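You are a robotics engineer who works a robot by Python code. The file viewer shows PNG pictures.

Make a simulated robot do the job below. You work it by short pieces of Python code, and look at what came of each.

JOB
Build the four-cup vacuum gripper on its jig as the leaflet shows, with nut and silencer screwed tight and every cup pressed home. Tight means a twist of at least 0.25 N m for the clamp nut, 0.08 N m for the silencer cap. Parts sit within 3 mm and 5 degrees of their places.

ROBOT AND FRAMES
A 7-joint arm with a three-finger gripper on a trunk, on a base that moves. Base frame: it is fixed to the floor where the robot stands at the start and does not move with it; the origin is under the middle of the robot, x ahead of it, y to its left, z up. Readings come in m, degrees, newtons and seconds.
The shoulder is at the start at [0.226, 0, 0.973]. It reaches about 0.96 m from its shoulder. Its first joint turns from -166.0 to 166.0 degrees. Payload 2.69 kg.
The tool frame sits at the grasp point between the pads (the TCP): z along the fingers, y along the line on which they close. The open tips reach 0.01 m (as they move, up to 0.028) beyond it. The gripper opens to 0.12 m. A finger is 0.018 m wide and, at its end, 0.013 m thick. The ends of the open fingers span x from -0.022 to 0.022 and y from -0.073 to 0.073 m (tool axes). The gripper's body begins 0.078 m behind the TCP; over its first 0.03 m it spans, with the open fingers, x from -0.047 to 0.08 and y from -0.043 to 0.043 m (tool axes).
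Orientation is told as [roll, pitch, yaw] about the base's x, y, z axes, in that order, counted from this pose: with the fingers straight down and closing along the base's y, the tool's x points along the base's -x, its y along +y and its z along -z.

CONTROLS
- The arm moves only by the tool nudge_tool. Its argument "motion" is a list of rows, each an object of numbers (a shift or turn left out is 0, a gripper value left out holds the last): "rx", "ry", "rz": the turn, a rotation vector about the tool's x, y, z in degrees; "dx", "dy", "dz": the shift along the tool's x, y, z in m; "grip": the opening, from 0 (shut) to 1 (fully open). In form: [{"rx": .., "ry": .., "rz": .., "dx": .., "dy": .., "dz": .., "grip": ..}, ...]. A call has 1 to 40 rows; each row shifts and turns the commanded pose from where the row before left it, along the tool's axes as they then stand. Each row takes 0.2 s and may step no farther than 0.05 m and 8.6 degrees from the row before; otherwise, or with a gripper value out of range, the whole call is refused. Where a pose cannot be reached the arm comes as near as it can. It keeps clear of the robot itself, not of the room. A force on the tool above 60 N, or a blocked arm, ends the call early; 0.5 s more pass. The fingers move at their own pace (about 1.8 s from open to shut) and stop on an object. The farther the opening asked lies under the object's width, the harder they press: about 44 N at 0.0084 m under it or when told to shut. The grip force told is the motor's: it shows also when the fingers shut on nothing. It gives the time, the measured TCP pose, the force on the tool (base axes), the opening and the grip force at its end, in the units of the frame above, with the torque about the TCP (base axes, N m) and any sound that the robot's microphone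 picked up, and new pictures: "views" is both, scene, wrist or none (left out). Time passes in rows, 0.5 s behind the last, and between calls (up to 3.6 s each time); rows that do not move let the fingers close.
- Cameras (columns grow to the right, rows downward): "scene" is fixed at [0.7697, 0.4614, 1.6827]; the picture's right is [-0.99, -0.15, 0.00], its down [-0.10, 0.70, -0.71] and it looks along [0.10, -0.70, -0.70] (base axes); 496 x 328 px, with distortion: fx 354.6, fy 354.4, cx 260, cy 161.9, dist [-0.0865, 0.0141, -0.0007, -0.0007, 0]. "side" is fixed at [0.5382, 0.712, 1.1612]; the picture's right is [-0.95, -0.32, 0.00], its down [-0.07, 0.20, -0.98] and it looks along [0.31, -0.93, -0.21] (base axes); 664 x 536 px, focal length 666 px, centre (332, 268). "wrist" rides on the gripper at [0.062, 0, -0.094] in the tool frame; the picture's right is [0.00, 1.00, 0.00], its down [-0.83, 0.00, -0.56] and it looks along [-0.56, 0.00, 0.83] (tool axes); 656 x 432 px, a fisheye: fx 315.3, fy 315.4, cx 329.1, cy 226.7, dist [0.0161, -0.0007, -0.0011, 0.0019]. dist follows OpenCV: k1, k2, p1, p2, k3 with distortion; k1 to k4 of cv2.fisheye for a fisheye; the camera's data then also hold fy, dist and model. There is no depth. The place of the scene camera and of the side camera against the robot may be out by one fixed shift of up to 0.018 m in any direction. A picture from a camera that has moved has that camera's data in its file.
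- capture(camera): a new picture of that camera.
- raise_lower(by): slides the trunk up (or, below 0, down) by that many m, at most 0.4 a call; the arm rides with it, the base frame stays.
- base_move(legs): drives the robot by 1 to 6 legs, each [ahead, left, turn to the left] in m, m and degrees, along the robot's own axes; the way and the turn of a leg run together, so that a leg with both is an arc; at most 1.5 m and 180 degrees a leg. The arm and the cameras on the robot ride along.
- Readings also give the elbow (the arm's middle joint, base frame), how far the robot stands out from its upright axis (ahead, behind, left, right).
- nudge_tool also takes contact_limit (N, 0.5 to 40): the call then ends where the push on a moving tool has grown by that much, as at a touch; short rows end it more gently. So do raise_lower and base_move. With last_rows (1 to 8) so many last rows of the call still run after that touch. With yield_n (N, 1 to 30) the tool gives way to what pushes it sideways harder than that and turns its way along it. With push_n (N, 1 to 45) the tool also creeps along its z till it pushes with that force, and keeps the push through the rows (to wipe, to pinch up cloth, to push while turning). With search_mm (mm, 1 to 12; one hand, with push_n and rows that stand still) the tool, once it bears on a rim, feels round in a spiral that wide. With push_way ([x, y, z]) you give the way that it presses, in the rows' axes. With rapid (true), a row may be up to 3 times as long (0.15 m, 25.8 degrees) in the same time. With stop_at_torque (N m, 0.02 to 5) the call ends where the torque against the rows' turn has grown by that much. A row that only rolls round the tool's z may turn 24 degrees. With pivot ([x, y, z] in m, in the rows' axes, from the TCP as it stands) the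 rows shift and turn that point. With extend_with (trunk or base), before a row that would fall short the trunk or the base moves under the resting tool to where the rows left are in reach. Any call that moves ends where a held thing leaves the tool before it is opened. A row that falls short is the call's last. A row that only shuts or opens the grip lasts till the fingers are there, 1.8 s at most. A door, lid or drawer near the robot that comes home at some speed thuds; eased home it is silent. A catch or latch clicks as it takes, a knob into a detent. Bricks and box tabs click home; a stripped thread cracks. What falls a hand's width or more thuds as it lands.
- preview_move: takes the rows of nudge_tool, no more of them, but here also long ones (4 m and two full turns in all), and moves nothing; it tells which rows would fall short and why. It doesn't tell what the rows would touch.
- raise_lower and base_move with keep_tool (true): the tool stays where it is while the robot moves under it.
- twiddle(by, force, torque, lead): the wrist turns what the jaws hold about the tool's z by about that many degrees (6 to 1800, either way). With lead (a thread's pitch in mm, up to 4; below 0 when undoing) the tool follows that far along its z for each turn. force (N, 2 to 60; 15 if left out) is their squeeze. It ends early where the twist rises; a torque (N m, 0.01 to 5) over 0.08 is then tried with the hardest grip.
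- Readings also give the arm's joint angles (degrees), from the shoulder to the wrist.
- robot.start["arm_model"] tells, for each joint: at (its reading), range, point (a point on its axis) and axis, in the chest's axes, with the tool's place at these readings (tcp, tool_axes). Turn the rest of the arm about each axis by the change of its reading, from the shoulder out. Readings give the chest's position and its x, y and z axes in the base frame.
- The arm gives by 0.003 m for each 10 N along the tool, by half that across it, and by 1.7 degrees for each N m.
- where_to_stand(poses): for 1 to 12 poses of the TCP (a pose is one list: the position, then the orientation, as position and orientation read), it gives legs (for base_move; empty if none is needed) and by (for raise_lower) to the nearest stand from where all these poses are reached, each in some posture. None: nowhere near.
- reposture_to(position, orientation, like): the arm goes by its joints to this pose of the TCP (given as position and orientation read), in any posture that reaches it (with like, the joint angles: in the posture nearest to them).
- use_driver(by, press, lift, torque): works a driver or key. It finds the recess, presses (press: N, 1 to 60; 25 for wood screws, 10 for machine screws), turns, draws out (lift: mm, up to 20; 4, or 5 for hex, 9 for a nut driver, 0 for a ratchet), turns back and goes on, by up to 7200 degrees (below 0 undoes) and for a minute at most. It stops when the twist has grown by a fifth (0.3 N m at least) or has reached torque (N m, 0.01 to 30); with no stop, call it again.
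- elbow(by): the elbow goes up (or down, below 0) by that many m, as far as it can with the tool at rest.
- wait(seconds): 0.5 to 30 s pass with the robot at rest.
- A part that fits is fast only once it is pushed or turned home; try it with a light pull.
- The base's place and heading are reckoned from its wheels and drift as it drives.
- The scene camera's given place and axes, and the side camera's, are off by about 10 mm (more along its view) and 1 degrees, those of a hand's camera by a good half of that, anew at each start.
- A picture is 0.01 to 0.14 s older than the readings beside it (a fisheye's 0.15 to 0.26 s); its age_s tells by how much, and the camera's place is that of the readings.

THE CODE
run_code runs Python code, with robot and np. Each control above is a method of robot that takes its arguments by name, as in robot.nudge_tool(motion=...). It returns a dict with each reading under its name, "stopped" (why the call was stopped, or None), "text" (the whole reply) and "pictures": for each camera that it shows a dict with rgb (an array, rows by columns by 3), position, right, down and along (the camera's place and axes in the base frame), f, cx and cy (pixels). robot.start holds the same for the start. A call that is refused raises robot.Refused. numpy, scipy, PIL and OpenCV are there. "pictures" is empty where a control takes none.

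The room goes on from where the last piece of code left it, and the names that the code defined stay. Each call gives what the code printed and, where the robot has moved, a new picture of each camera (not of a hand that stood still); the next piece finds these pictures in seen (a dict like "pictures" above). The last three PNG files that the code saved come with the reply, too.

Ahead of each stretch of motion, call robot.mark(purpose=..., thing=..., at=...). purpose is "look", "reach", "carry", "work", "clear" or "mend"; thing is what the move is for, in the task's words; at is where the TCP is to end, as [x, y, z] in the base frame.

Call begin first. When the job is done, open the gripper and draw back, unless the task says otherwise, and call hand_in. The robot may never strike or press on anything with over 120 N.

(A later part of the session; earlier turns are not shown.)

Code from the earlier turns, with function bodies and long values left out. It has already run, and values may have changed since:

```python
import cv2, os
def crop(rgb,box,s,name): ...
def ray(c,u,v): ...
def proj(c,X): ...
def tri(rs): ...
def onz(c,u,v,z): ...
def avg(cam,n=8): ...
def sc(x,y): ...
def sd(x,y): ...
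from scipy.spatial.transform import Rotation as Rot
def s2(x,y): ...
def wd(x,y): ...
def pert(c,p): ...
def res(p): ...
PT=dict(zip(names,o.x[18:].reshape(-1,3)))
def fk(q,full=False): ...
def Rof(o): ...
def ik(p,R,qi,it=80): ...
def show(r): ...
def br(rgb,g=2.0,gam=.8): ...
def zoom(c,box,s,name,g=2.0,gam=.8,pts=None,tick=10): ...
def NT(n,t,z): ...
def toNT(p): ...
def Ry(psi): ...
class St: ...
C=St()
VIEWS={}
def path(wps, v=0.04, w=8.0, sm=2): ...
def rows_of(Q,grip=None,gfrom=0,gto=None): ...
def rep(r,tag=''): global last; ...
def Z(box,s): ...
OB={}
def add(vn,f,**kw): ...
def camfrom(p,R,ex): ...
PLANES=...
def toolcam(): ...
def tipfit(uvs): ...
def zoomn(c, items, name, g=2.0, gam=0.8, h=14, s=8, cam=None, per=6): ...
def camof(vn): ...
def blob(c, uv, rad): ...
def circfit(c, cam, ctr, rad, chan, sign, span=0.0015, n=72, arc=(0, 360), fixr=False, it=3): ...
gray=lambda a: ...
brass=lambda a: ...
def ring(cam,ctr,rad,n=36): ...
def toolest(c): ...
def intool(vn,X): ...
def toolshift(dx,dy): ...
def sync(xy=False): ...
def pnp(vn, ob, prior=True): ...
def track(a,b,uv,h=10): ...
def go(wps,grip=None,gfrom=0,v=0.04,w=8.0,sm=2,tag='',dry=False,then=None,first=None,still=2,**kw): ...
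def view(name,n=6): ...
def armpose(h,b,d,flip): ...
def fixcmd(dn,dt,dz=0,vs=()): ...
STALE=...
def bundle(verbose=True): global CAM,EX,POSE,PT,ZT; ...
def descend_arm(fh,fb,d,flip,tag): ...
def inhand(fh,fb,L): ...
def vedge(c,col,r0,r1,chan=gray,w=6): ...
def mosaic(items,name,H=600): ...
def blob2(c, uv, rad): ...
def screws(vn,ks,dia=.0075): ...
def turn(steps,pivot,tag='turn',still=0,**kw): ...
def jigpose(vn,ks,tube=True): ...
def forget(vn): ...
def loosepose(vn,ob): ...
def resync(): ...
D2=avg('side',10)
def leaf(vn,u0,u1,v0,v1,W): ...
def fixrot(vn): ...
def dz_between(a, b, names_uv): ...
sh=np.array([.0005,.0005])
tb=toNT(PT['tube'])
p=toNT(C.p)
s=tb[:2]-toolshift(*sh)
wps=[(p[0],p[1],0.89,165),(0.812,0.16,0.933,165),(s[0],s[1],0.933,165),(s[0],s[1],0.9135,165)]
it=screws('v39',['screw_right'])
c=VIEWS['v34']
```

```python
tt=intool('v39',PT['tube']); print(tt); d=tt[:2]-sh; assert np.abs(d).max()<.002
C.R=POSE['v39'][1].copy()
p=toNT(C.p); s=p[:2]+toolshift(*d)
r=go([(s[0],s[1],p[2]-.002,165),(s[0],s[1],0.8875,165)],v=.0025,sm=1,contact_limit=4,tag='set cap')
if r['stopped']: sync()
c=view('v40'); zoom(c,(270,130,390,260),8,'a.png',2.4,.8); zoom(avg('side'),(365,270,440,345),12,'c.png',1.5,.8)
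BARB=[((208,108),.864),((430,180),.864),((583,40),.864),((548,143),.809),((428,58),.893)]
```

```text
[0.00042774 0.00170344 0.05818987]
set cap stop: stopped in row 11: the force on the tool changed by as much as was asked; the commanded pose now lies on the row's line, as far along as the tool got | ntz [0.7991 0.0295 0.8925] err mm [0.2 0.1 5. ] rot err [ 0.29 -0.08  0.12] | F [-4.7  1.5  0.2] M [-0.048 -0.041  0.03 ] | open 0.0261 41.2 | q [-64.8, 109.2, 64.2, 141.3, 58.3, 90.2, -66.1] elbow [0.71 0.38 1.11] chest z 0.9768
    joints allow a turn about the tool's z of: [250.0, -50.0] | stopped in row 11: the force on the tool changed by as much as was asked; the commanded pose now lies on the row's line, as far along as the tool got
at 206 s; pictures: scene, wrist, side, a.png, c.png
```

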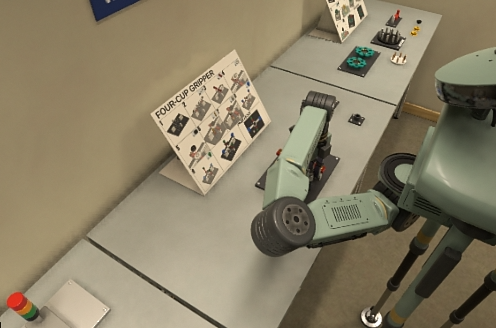

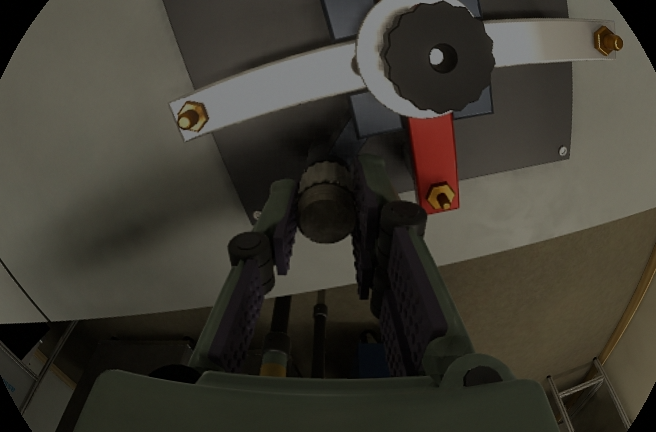

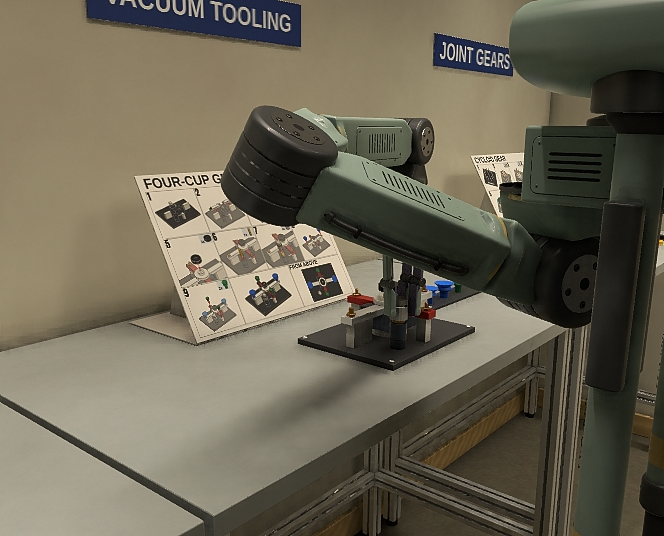

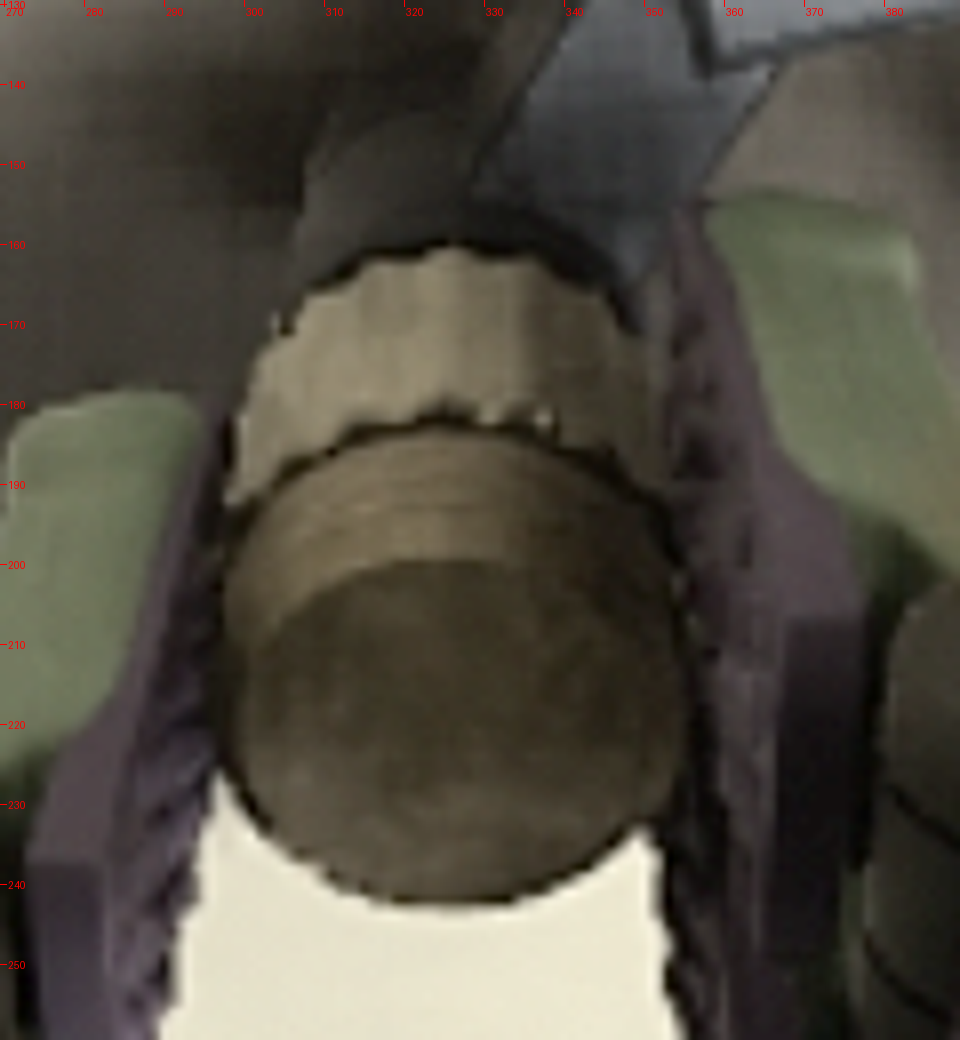

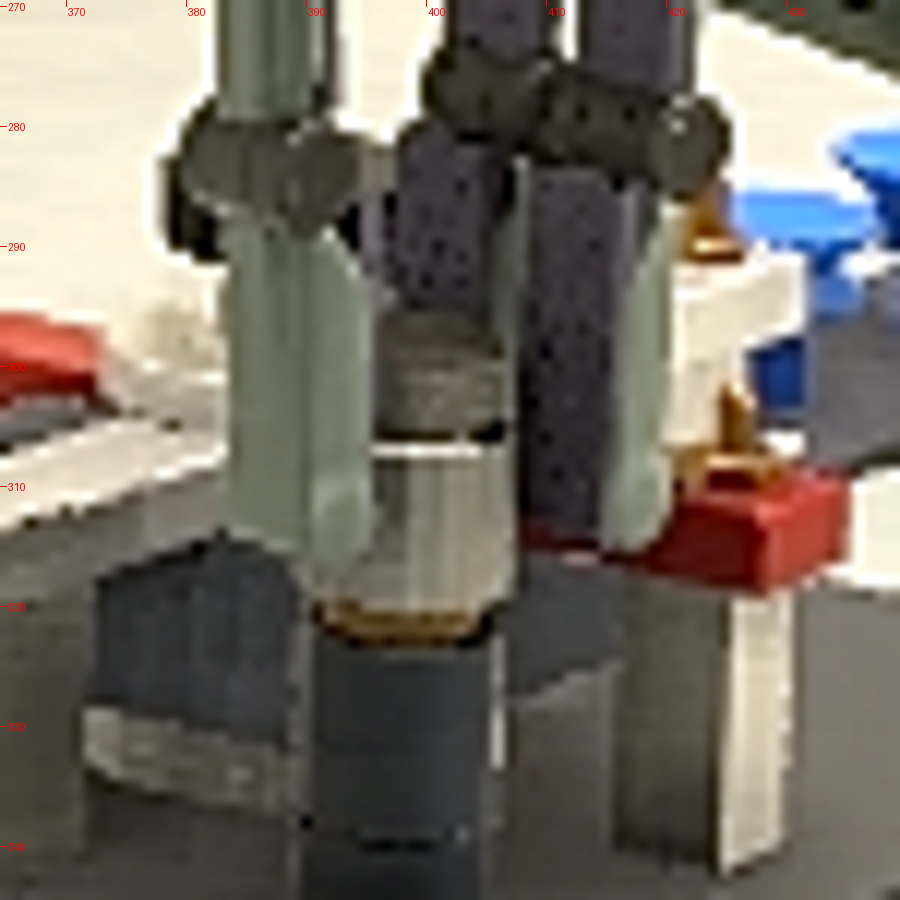

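```python
def trackpose(vn,ref,ks,h=9):
    # carry the reference view's picks into a nearby view, then fit the pose
    ca=camof(ref); cb=camof(vn); it={}
    for k in ks:
        uv=np.array(OB[k][ref]); pr=proj(cb,PT[k])[0]; s=np.linalg.norm(PT[k]-ca['position'])/np.linalg.norm(PT[k]-cb['position'])
        ga=VIEWS[ref]['rgb'].astype(np.float32); gb=VIEWS[vn]['rgb'].astype(np.float32); up=6
        yy,xx=np.mgrid[-h*up:h*up+1,-h*up:h*up+1].astype(np.float32)/up
        Tm=cv2.remap(ga,(uv[0]+xx/s).astype(np.float32),(uv[1]+yy/s).astype(np.float32),cv2.INTER_CUBIC)
        yy,xx=np.mgrid[-(h+5)*up:(h+5)*up+1,-(h+5)*up:(h+5)*up+1].astype(np.float32)/up
        Im=cv2.remap(gb,(pr[0]+xx).astype(np.float32),(pr[1]+yy).astype(np.float32),cv2.INTER_CUBIC)
        m=cv2.matchTemplate(Im,Tm,cv2.TM_CCOEFF_NORMED); j=np.unravel_index(m.argmax(),m.shape); it[k]=pr+(np.array(j[::-1])-5*up)/up
    zoomn(VIEWS[vn],it,'b.png',h=12,s=10); pnp(vn,it); return it
trackpose('v40','v39',['barbL','barbF','barbR','screw_right'],h=6)
print('tube in tool',intool('v40',PT['tube']),'tilt',toNT(np.degrees(Rot.from_matrix(POSE['v40'][1]@Ry(165).T).as_rotvec())))
Dn=avg('side',12); mosaic([(D2,(380,300,415,352),1.3),(Dn,(380,290,415,342),1.3)],'a.png',900)
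ct=toolcam(); zoom(VIEWS['v40'],(285,145,370,250),11,'c.png',3,.8,pts=np.r_[ring(ct,[.0005,.0005,.0375],.0135),ring(ct,[.0005,.0005,.0075],.0131),ring(CAM['v40'],np.r_[PT['tube'][:2],.8497],.0125)])
```

```text
v40 pose-est mm [-0.8  0.5  0.2] deg [0.1  0.09 0.1 ] pose-cmd [-0.7  1.5  0.5] res px [-0.1 -0.1  0.4  0.1 -0.5 -0.1  0.   0.1]
tube in tool [0.00178232 0.00103588 0.03815002] tilt [0.32227413 0.0374957  0.16316566]
at 206 s; pictures: b.png, a.png, c.png
```

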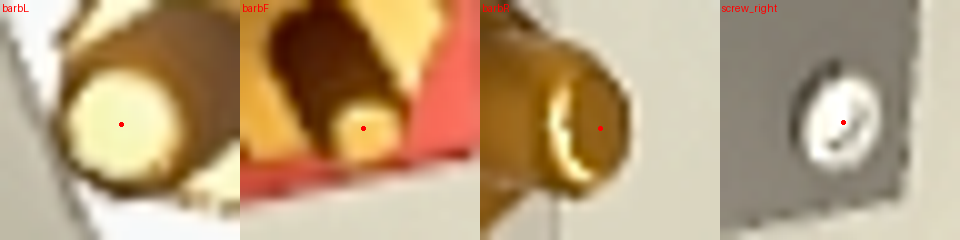

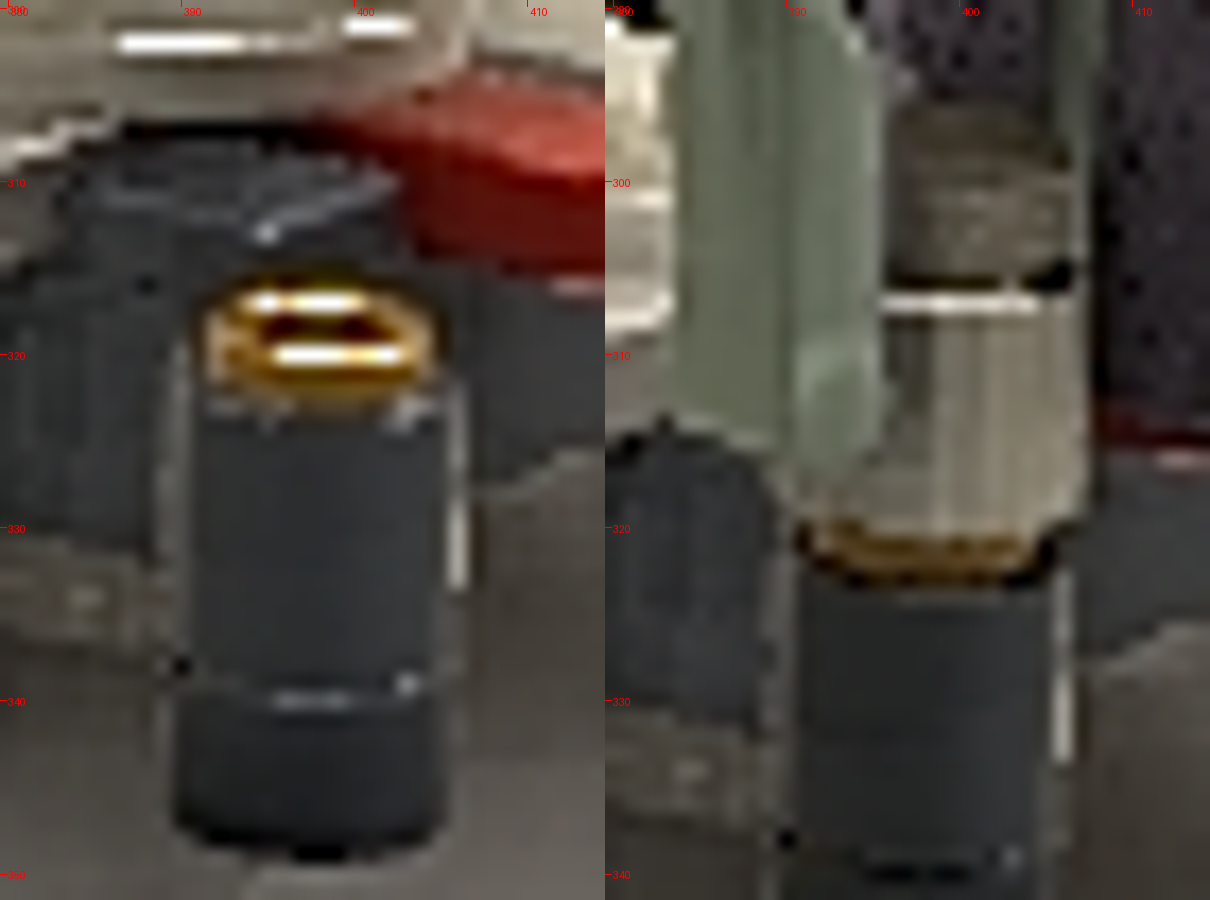

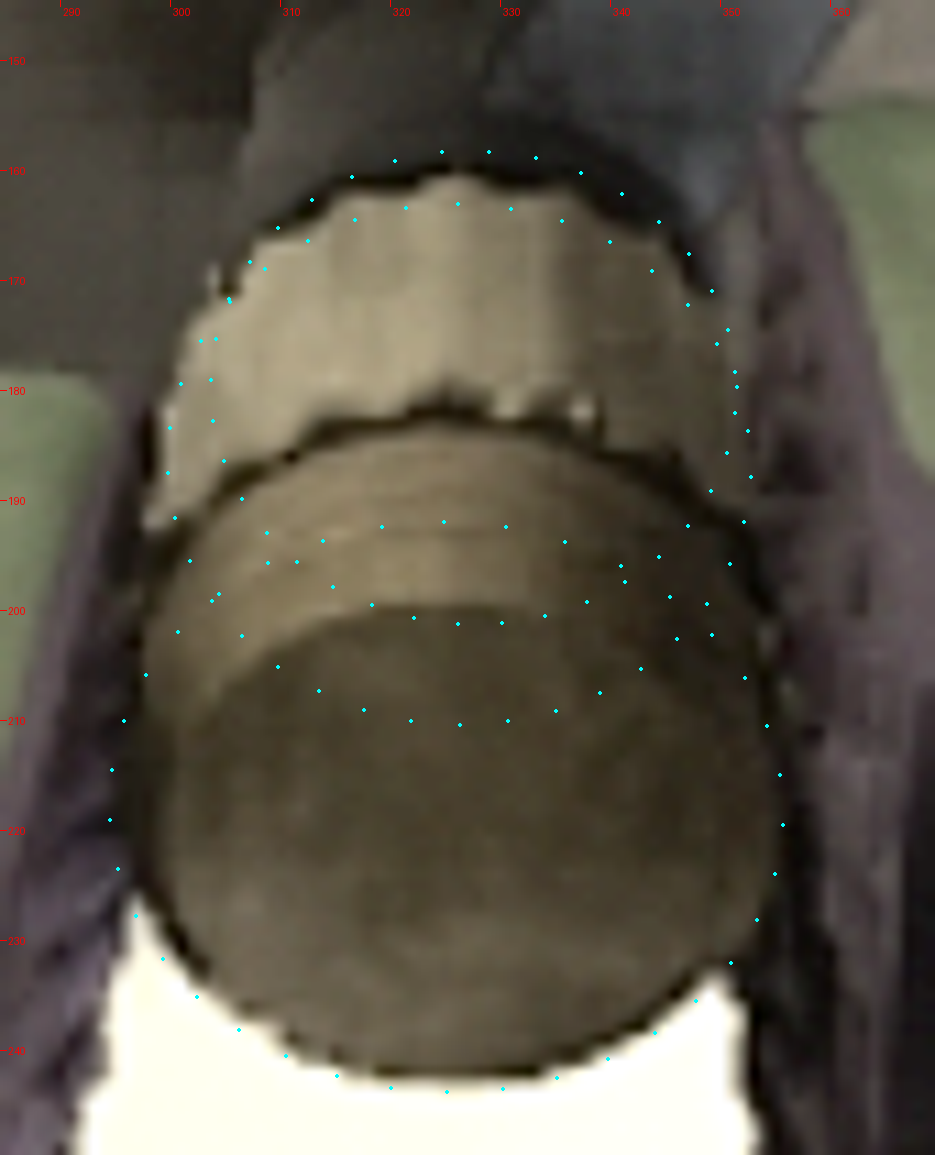

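```python
C.R=Rot.from_matrix(np.array([POSE['v40'][1],Ry(165)])).mean().as_matrix()
p=toNT(C.p); s=p[:2]+toolshift(-.0008,0)
r=go([(s[0],s[1],p[2]-.0003,165),(s[0],s[1],p[2]-.0055,165)],v=.001,sm=1,contact_limit=5,tag='seat cap')
if r['stopped']: sync()
c=view('v41'); trackpose('v41','v39',['barbL','barbF','barbR','screw_right'],h=6)
print('tube in tool',intool('v41',PT['tube']),'tilt',toNT(np.degrees(Rot.from_matrix(POSE['v41'][1]@Ry(165).T).as_rotvec())))
zoom(avg('side'),(365,270,440,345),12,'c.png',1.5,.8)
```

```text
seat cap stop: stopped in row 4: the force on the tool changed by as much as was asked; the commanded pose now lies on the row's line, as far along as the tool got | ntz [0.799  0.0295 0.8925] err mm [ 0.8 -0.   5.5] rot err [ 0.17 -0.15 -0.28] | F [0.5 0.5 0.1] M [ 0.022 -0.002  0.05 ] | open 0.0261 41.1 | q [-64.8, 109.1, 64.0, 141.4, 58.4, 90.3, -65.8] elbow [0.71 0.38 1.11] chest z 0.9767
    joints allow a turn about the tool's z of: [250.0, -50.0] | stopped in row 4: the force on the tool changed by as much as was asked; the commanded pose now lies on the row's line, as far along as the tool got
v41 pose-est mm [-0.4  0.5  0.2] deg [ 0.11  0.11 -0.01] pose-cmd [0.  1.3 0.5] res px [-0.1 -0.2  0.4  0.3 -0.6 -0.1  0.   0.1]
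tube in tool [0.00175889 0.00101031 0.03814189] tilt [ 0.27545554  0.00093473 -0.22576104]
at 207 s; pictures: scene, wrist, side, b.png, c.png
```

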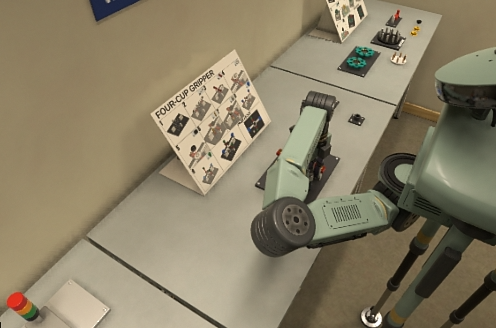

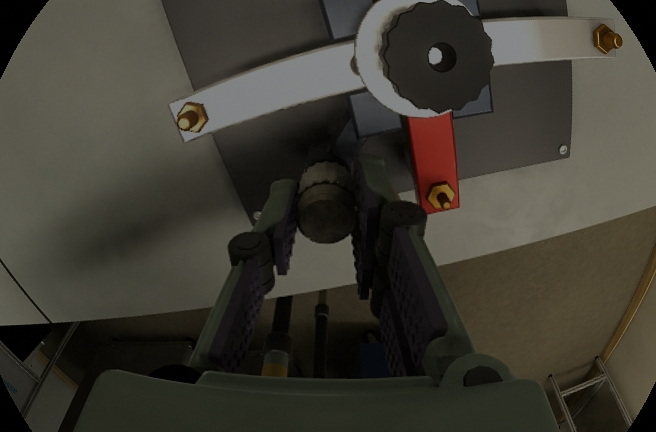

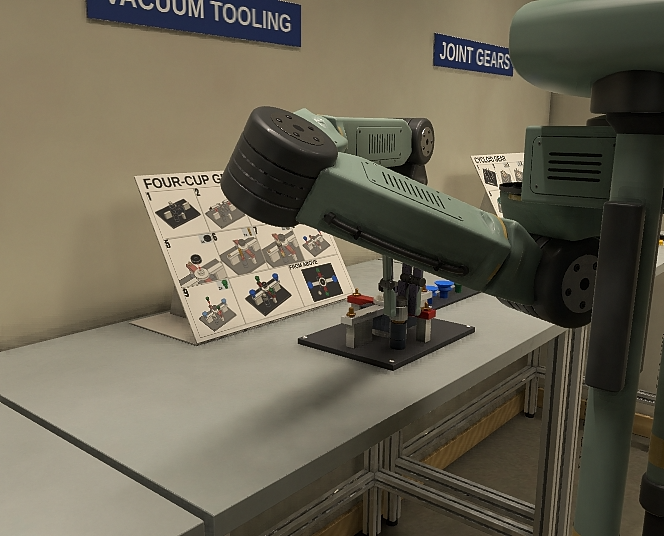

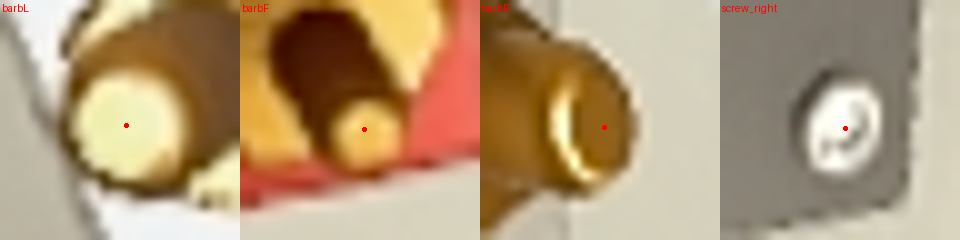

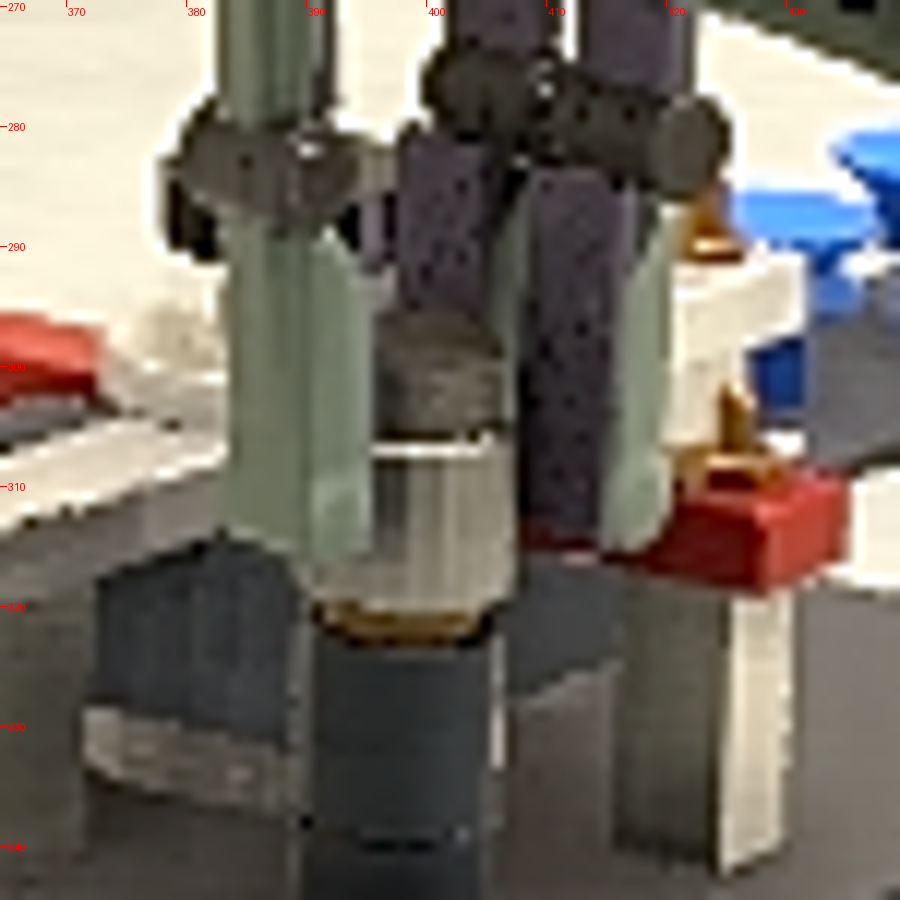

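```python
robot.mark(purpose='work',thing='silencer cap',at=NT(tb[0],tb[1],0.888).tolist())
piv=(.0016,.0008)
turn([6,10]+[14]*14+[10,6],piv,still=2,push_n=4,stop_at_torque=0.1)
c=view('v42'); zoom(avg('side'),(365,270,440,345),12,'c.png',1.5,.8)
cam=camof('v42'); print({k:proj(cam,PT[k])[0].round(0) for k in('screw_near','screw_left','screw_far','screw_right','barbL','barbF','barbB','barbR')})
```

```text
turn stop: None | ntz [0.8    0.0276 0.8929] err mm [0.4 1.  0. ] rot err [ 0.05 -0.09 -0.18] | F [0.4 4.1 1.3] M [0.024 0.02  0.01 ] | open 0.0261 41.8 | q [-49.5, 83.3, 55.4, 141.1, 66.0, 116.5, 148.1] elbow [0.8  0.35 0.95] chest z 0.9767
    mean force: [1.97, 3.37, 3.67] | joints allow a turn about the tool's z of: [20.0, -180.0]
psi -63.0
{'screw_near': array([327.,  45.]), 'screw_left': array([534., 177.]), 'screw_far': array([374., 352.]), 'screw_right': array([215., 301.]), 'barbL': array([481., 170.]), 'barbF': array([256., 271.]), 'barbB': array([450., 337.]), 'barbR': array([299., 383.])}
at 211 s; pictures: scene, wrist, side, c.png
```

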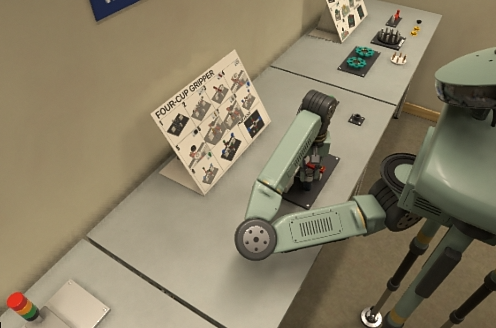

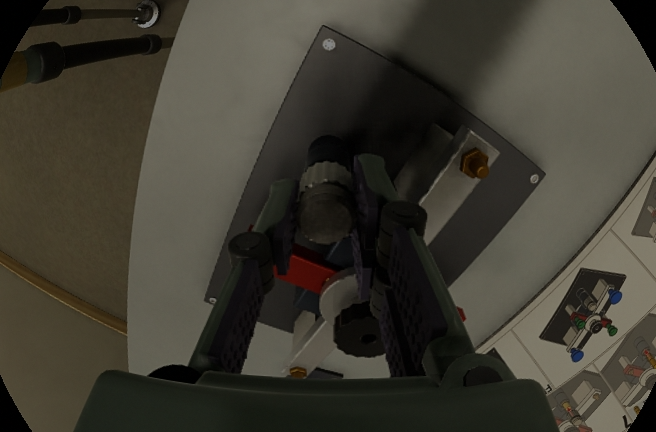

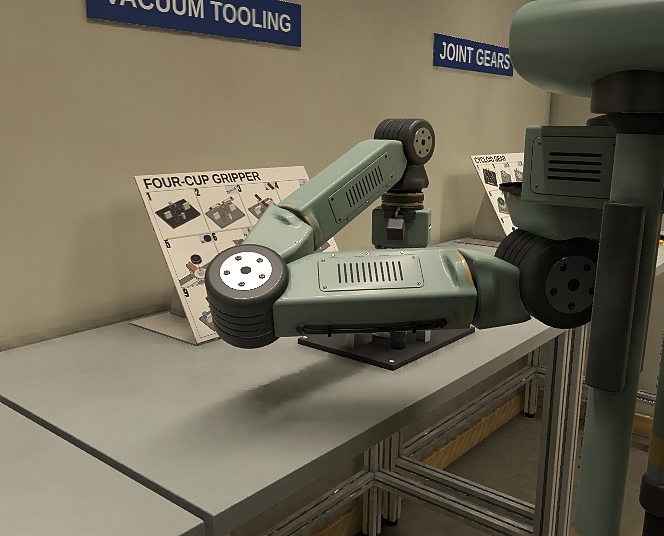

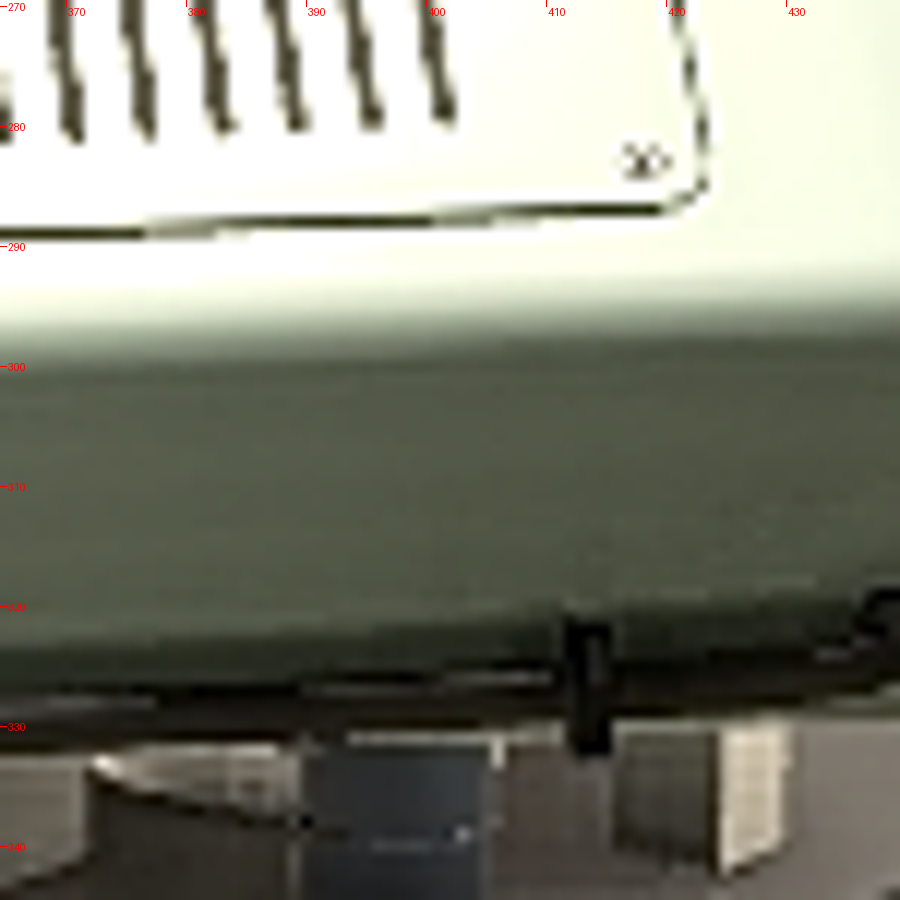

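```python
it=screws('v42',['screw_near','screw_left','screw_right']); zoomn(VIEWS['v42'],it,'b.png',h=10,s=10); loosepose('v42',it); print(intool('v42',PT['tube']))
zoom(VIEWS['v42'],(285,125,370,250),9,'c.png',3,.8)
```

```text
screw_near [327.2  44.6] [ 1.4 -0.6]; screw_left [533.6 176.7] [0.4 1.6]; screw_right [214.6 300.9] [-2.  -1.1]; 
v42 [-0.07  0.05  0.59] [ 0.  -0.3 -0.2  0.2  0.2  0.2] TCP [0.7999 0.0276 0.892 ] stud in tool [-0.072   0.0244  0.0089]
[0.00198384 0.00074003 0.03717812]
at 211 s; pictures: b.png, c.png
```

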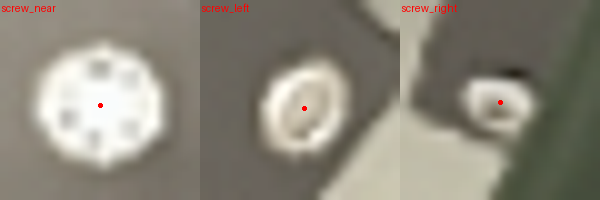

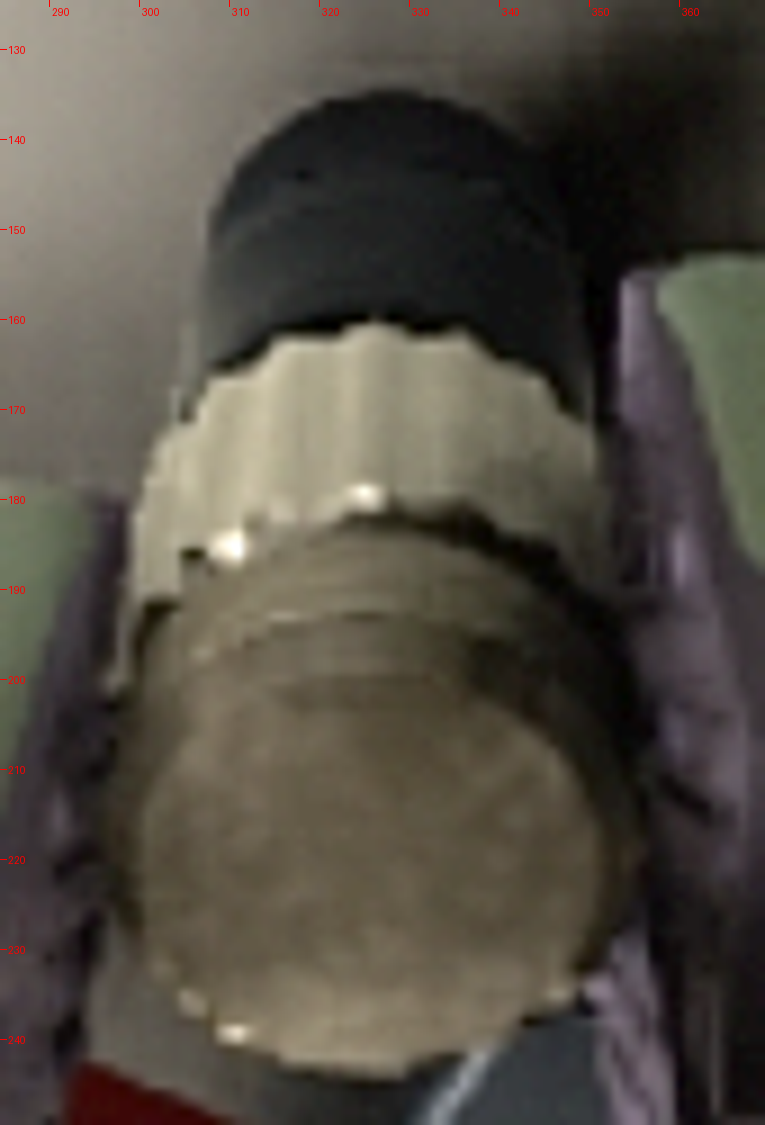

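```python
d=C.R.T@NT(.0001,.0025,.003); 
r=robot.nudge_tool(motion=[dict(grip=.034/.12,dz=-.0008),dict(dx=float(d[0]),dy=float(d[1]),dz=float(d[2])+.0008)]); C.p=C.p+NT(.0001,.0025,.002); C.g=.034/.12; rep(r,'ease')
r=robot.twiddle(by=1260,force=15,torque=0.14,lead=1.4); rep(r,'twiddle'); resync()
c=view('v43'); zoom(c,(270,125,385,255),8,'a.png',3,.8); zoom(avg('side'),(365,270,440,345),12,'c.png',1.5,.8)
```

```text
ease stop: None | ntz [0.8001 0.0285 0.8917] err mm [ 0.4 -0.6 -3.2] rot err [ 0.    0.   -0.28] | F [-0.   1.7  1.1] M [ 0.006  0.013 -0.02 ] | open 0.0342 0.1 | q [-51.4, 86.4, 55.9, 140.6, 64.6, 113.8, 149.7] elbow [0.79 0.36 0.97] chest z 0.9722
    joints allow a turn about the tool's z of: [20.0, -170.0]
twiddle stop: None | ntz [0.7995 0.0278 0.8898] err mm [-0.2 -1.3 -5.1] rot err [-0.72 -0.14 -0.48] | F [-0.5 -0.4  1.1] M [0.002 0.022 0.   ] | open 0.0393 0.1 | q [-50.9, 83.9, 55.8, 141.4, 65.8, 115.0, 149.3] elbow [0.79 0.35 0.96] chest z 0.9746
    mean force: [0.06, -0.11, -0.2] | fingers rolled: 660.0 | strokes: 8
psi -63.47607164793814
at 273 s; pictures: scene, wrist, side, a.png, c.png
```

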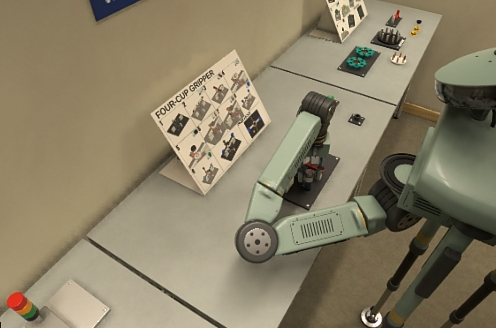

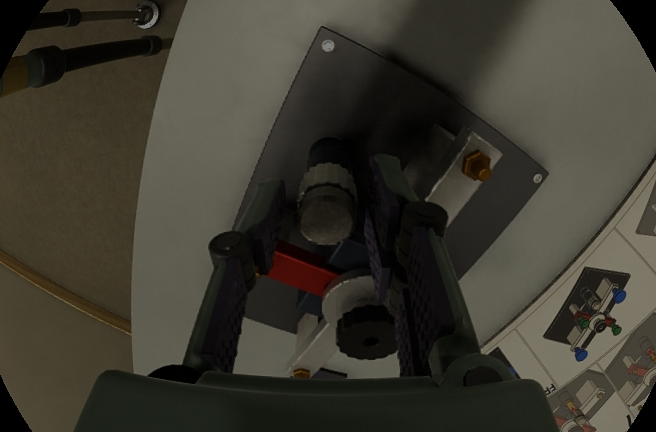

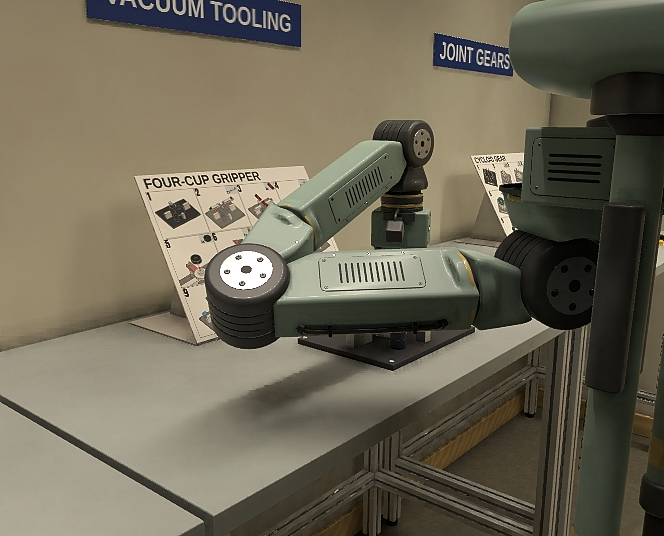

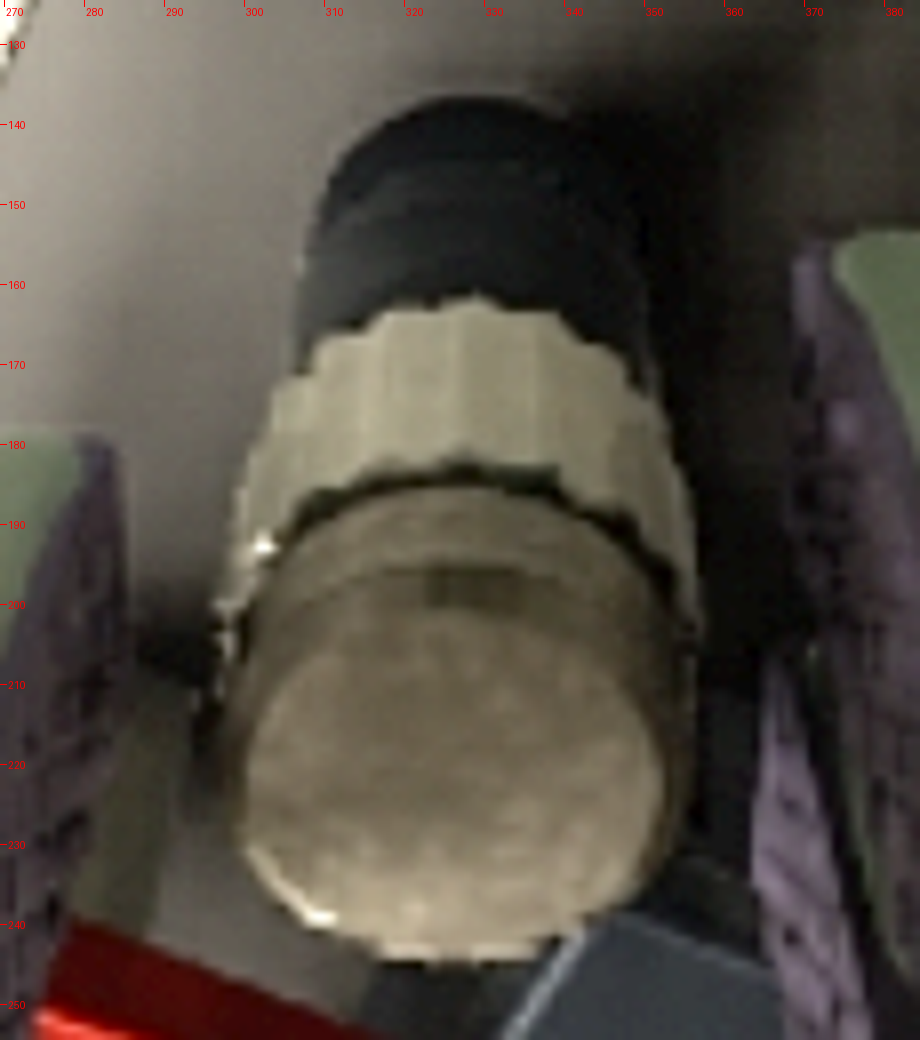

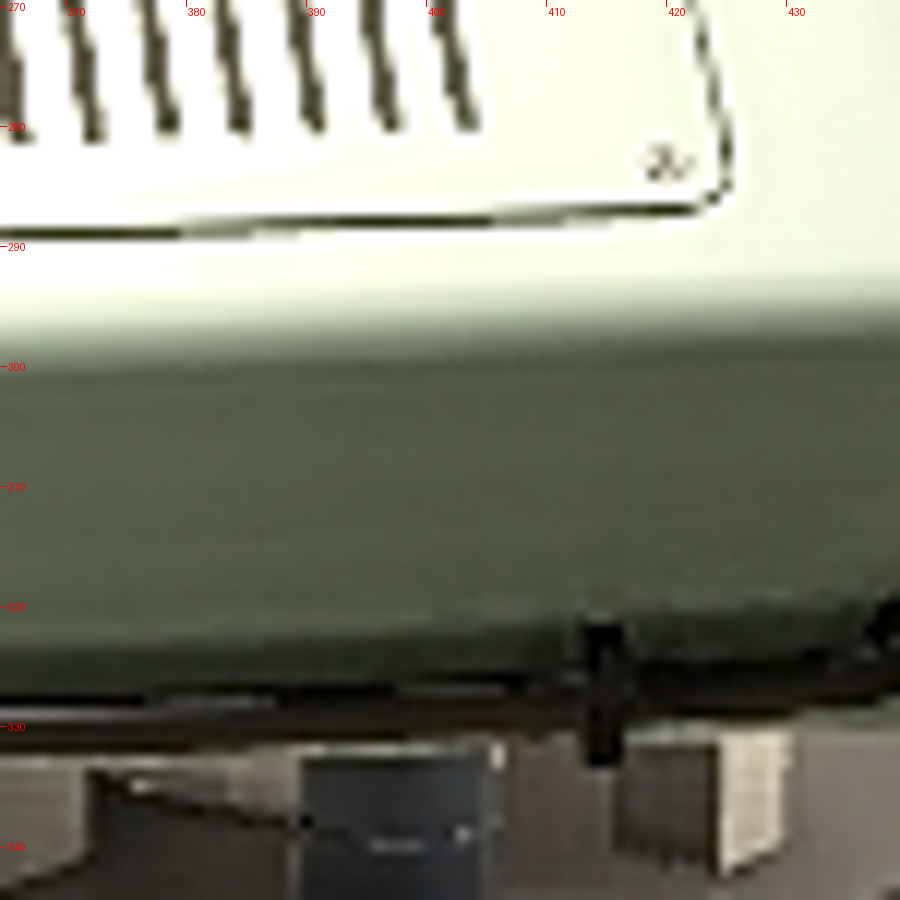

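```python
fixrot('v43'); it=screws('v43',['screw_near','screw_left']); c=VIEWS['v43']; it['barbL']=track(VIEWS['v42'],c,proj(CAM['v42'],PT['barbL'])[0],7); loosepose('v43',it); print(intool('v43',PT['tube']))
for v,rows in(('v42',(155,164,238,248)),('v43',(157,166,240,250))):
    cam=CAM[v]; e0=vedge(VIEWS[v],327,rows[0],rows[1],w=2); e1=vedge(VIEWS[v],326,rows[2],rows[3],w=4); out=[]
    for e,col,rr in((e0,327,.014),(e1,326,-.0118)):
        o_,d_=ray(cam,col,e); u=POSE[v][1][:,0].copy(); u[2]=0; s=(rr-(o_-PT['tube'])@u)/(d_@u); out.append((o_+s*d_)[2])
    print(v,e0,e1,'rim z, top z',np.round(out,4))
```

```text
tilt by camera [-0.76 -0.   -0.06] by reading [-0.72 -0.13 -0.  ]
screw_near [327.3  44.3] [0.4 1. ]; screw_left [537.2 177.6] [-0.   0.3]; 
v43 [ 0.01  0.1  -0.07] [-0.  -0.  -0.1 -0.1  0.1  0.1] TCP [0.7989 0.0289 0.8902] stud in tool [-0.0731  0.026   0.0077]
[0.00074237 0.00125151 0.035377  ]
v42 160.77627118644068 243.5500568828214 rim z, top z [0.8564 0.888 ]
v43 162.22321428571428 244.48377455166525 rim z, top z [0.8533 0.8849]
at 273 s; pictures: none, as the robot has not moved
```

```python
p=toNT(C.p); e=toNT(POSE['v43'][0]); want=tb[:2]-toolshift(0,.0006); s=p[:2]+(want-e[:2])
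go([(s[0],s[1],p[2]+.002,C.psi)],v=.002,sm=1,still=0,tag='level')
r=robot.twiddle(by=720,force=15,torque=0.14,lead=1.5); rep(r,'twiddle'); resync()
c=view('v44'); zoom(c,(270,125,385,255),8,'a.png',3,.8); zoom(avg('side'),(365,270,440,345),12,'c.png',1.5,.8)
```

```text
level stop: None | ntz [0.7985 0.0291 0.8913] err mm [-1.2  0.6 -0.5] rot err [0.   0.22 0.  ] | F [ 0.4 -0.1  0.1] M [-0.015 -0.017  0.01 ] | open 0.0393 0.1 | q [-53.7, 88.7, 58.1, 141.2, 64.7, 110.4, 151.8] elbow [0.78 0.37 0.99] chest z 0.9769
    joints allow a turn about the tool's z of: [20.0, -150.0]
twiddle stop: the twist at the wrist rose to the torque asked for | ntz [0.7986 0.0283 0.8897] err mm [-1.1 -0.2 -2.1] rot err [  0.38   0.15 103.1 ] | F [0.1 0.5 0.3] M [0.019 0.007 0.   ] | open 0.04 0.1 | q [-61.1, 102.6, 63.3, 141.1, 60.9, 96.2, 55.8] elbow [0.74 0.38 1.07] chest z 0.9768
    mean force: [-0.2, 0.08, 0.16] | fingers rolled: 184.0 | strokes: 5 | stopped: the twist at the wrist rose to the torque asked for
psi 39.62392835206186
at 309 s; pictures: scene, wrist, side, a.png, c.png
```

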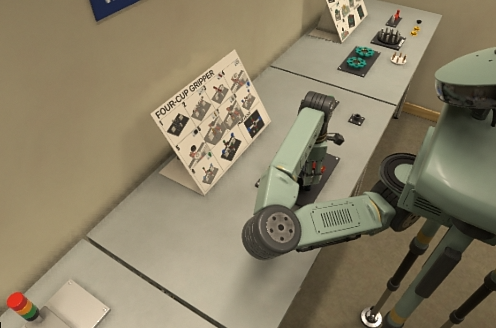

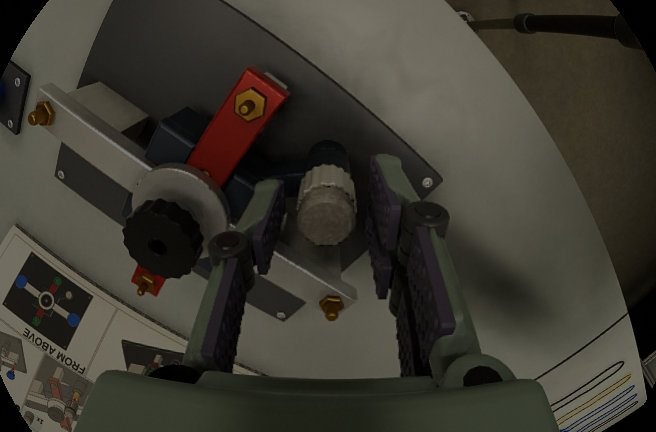

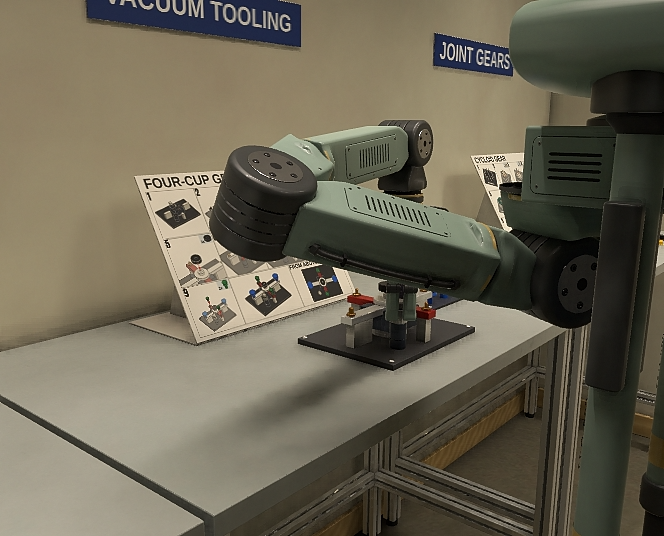

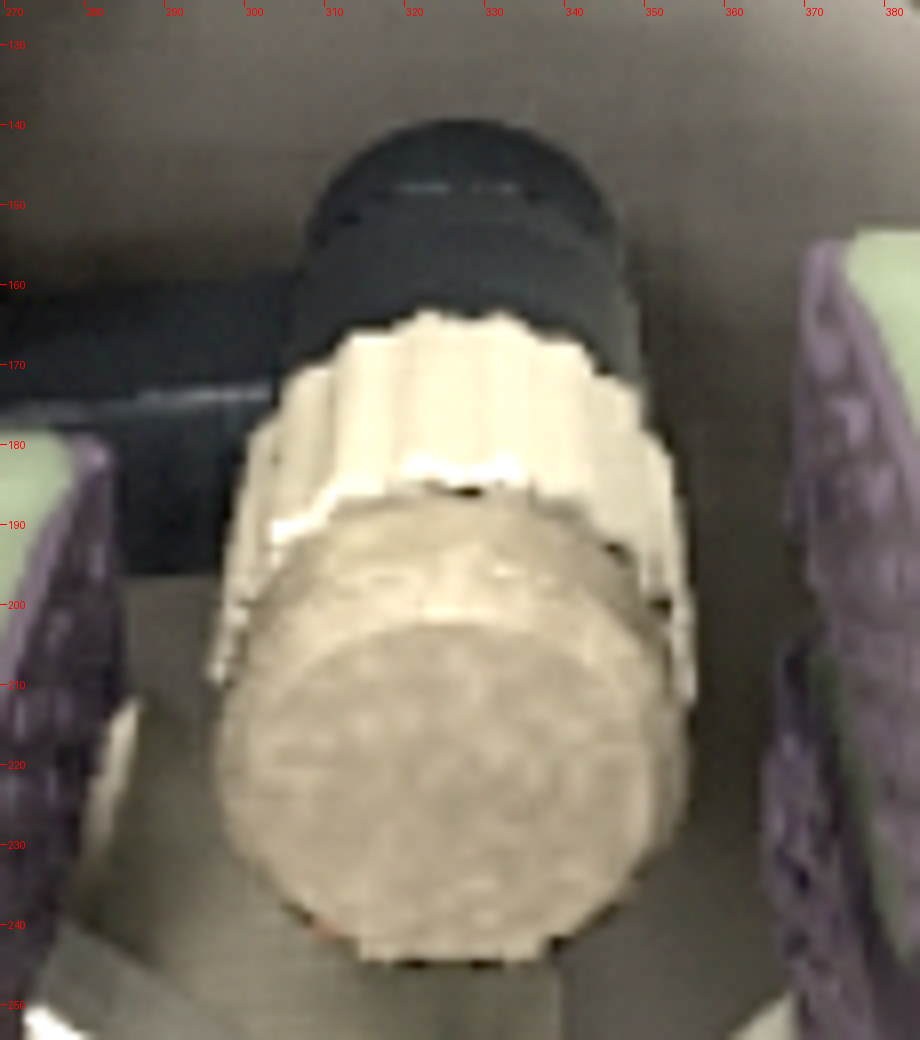

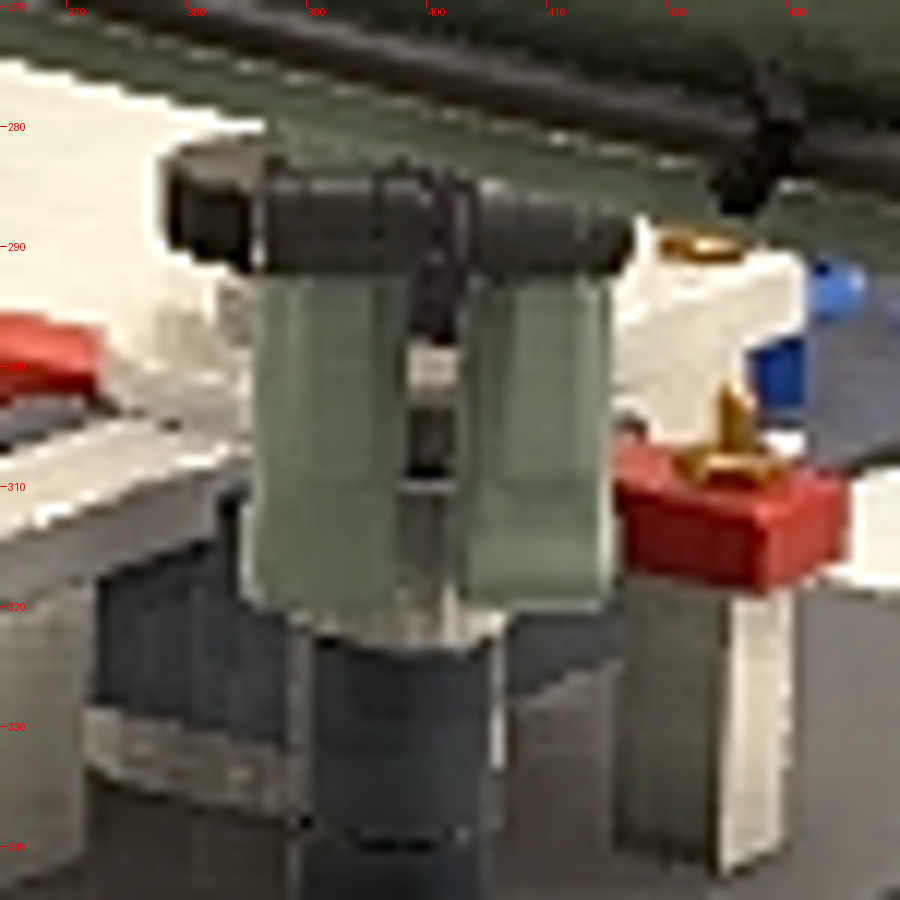

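```python
fixrot('v44'); g=toNT(PT['b1']); p=toNT(C.p)
robot.mark(purpose='clear',thing='silencer cap',at=NT(p[0],p[1],0.945).tolist())
robot.mark(purpose='reach',thing='blue cup',at=NT(g[0],g[1],0.852).tolist())
wps=[(p[0],p[1],0.952,C.psi),(0.88,-0.15,0.945,82),(g[0],g[1],0.92,90),(g[0],g[1],0.882,90)]
go(wps,grip=.054/.12,gfrom=3,dry=True); go(wps,grip=.054/.12,gfrom=3,tag='over b1')
c=view('v45'); zoom(c,(250,0,410,240),5,'a.png',2.2,.8,pts=np.r_[ring(camof('v45'),PT['b1'],.02),ring(camof('v45'),PT['b2'],.02)]); zoom(avg('side'),(335,265,445,365),10,'c.png',1.3,.8)
```

```text
tilt by camera [ 0.15  0.27 -0.03] by reading [ 0.1   0.35 -0.  ]
15 every row is in reach
over b1 stop: None | ntz [ 0.9146 -0.2456  0.882 ] err mm [-0.8  0.1 -0. ] rot err [ 0.1  -0.1  -0.08] | F [ 0.6 -0.9  1. ] M [ 0.    0.   -0.04] | open 0.054 0.1 | q [-9.8, 109.1, 85.6, 98.8, 70.5, 91.4, 0.3] elbow [0.88 0.11 1.1 ] chest z 0.9765
    mean force: [-0.46, 0.22, -0.37] | joints allow a turn about the tool's z of: [170.0, -180.0]
at 312 s; pictures: scene, wrist, side, a.png, c.png
```

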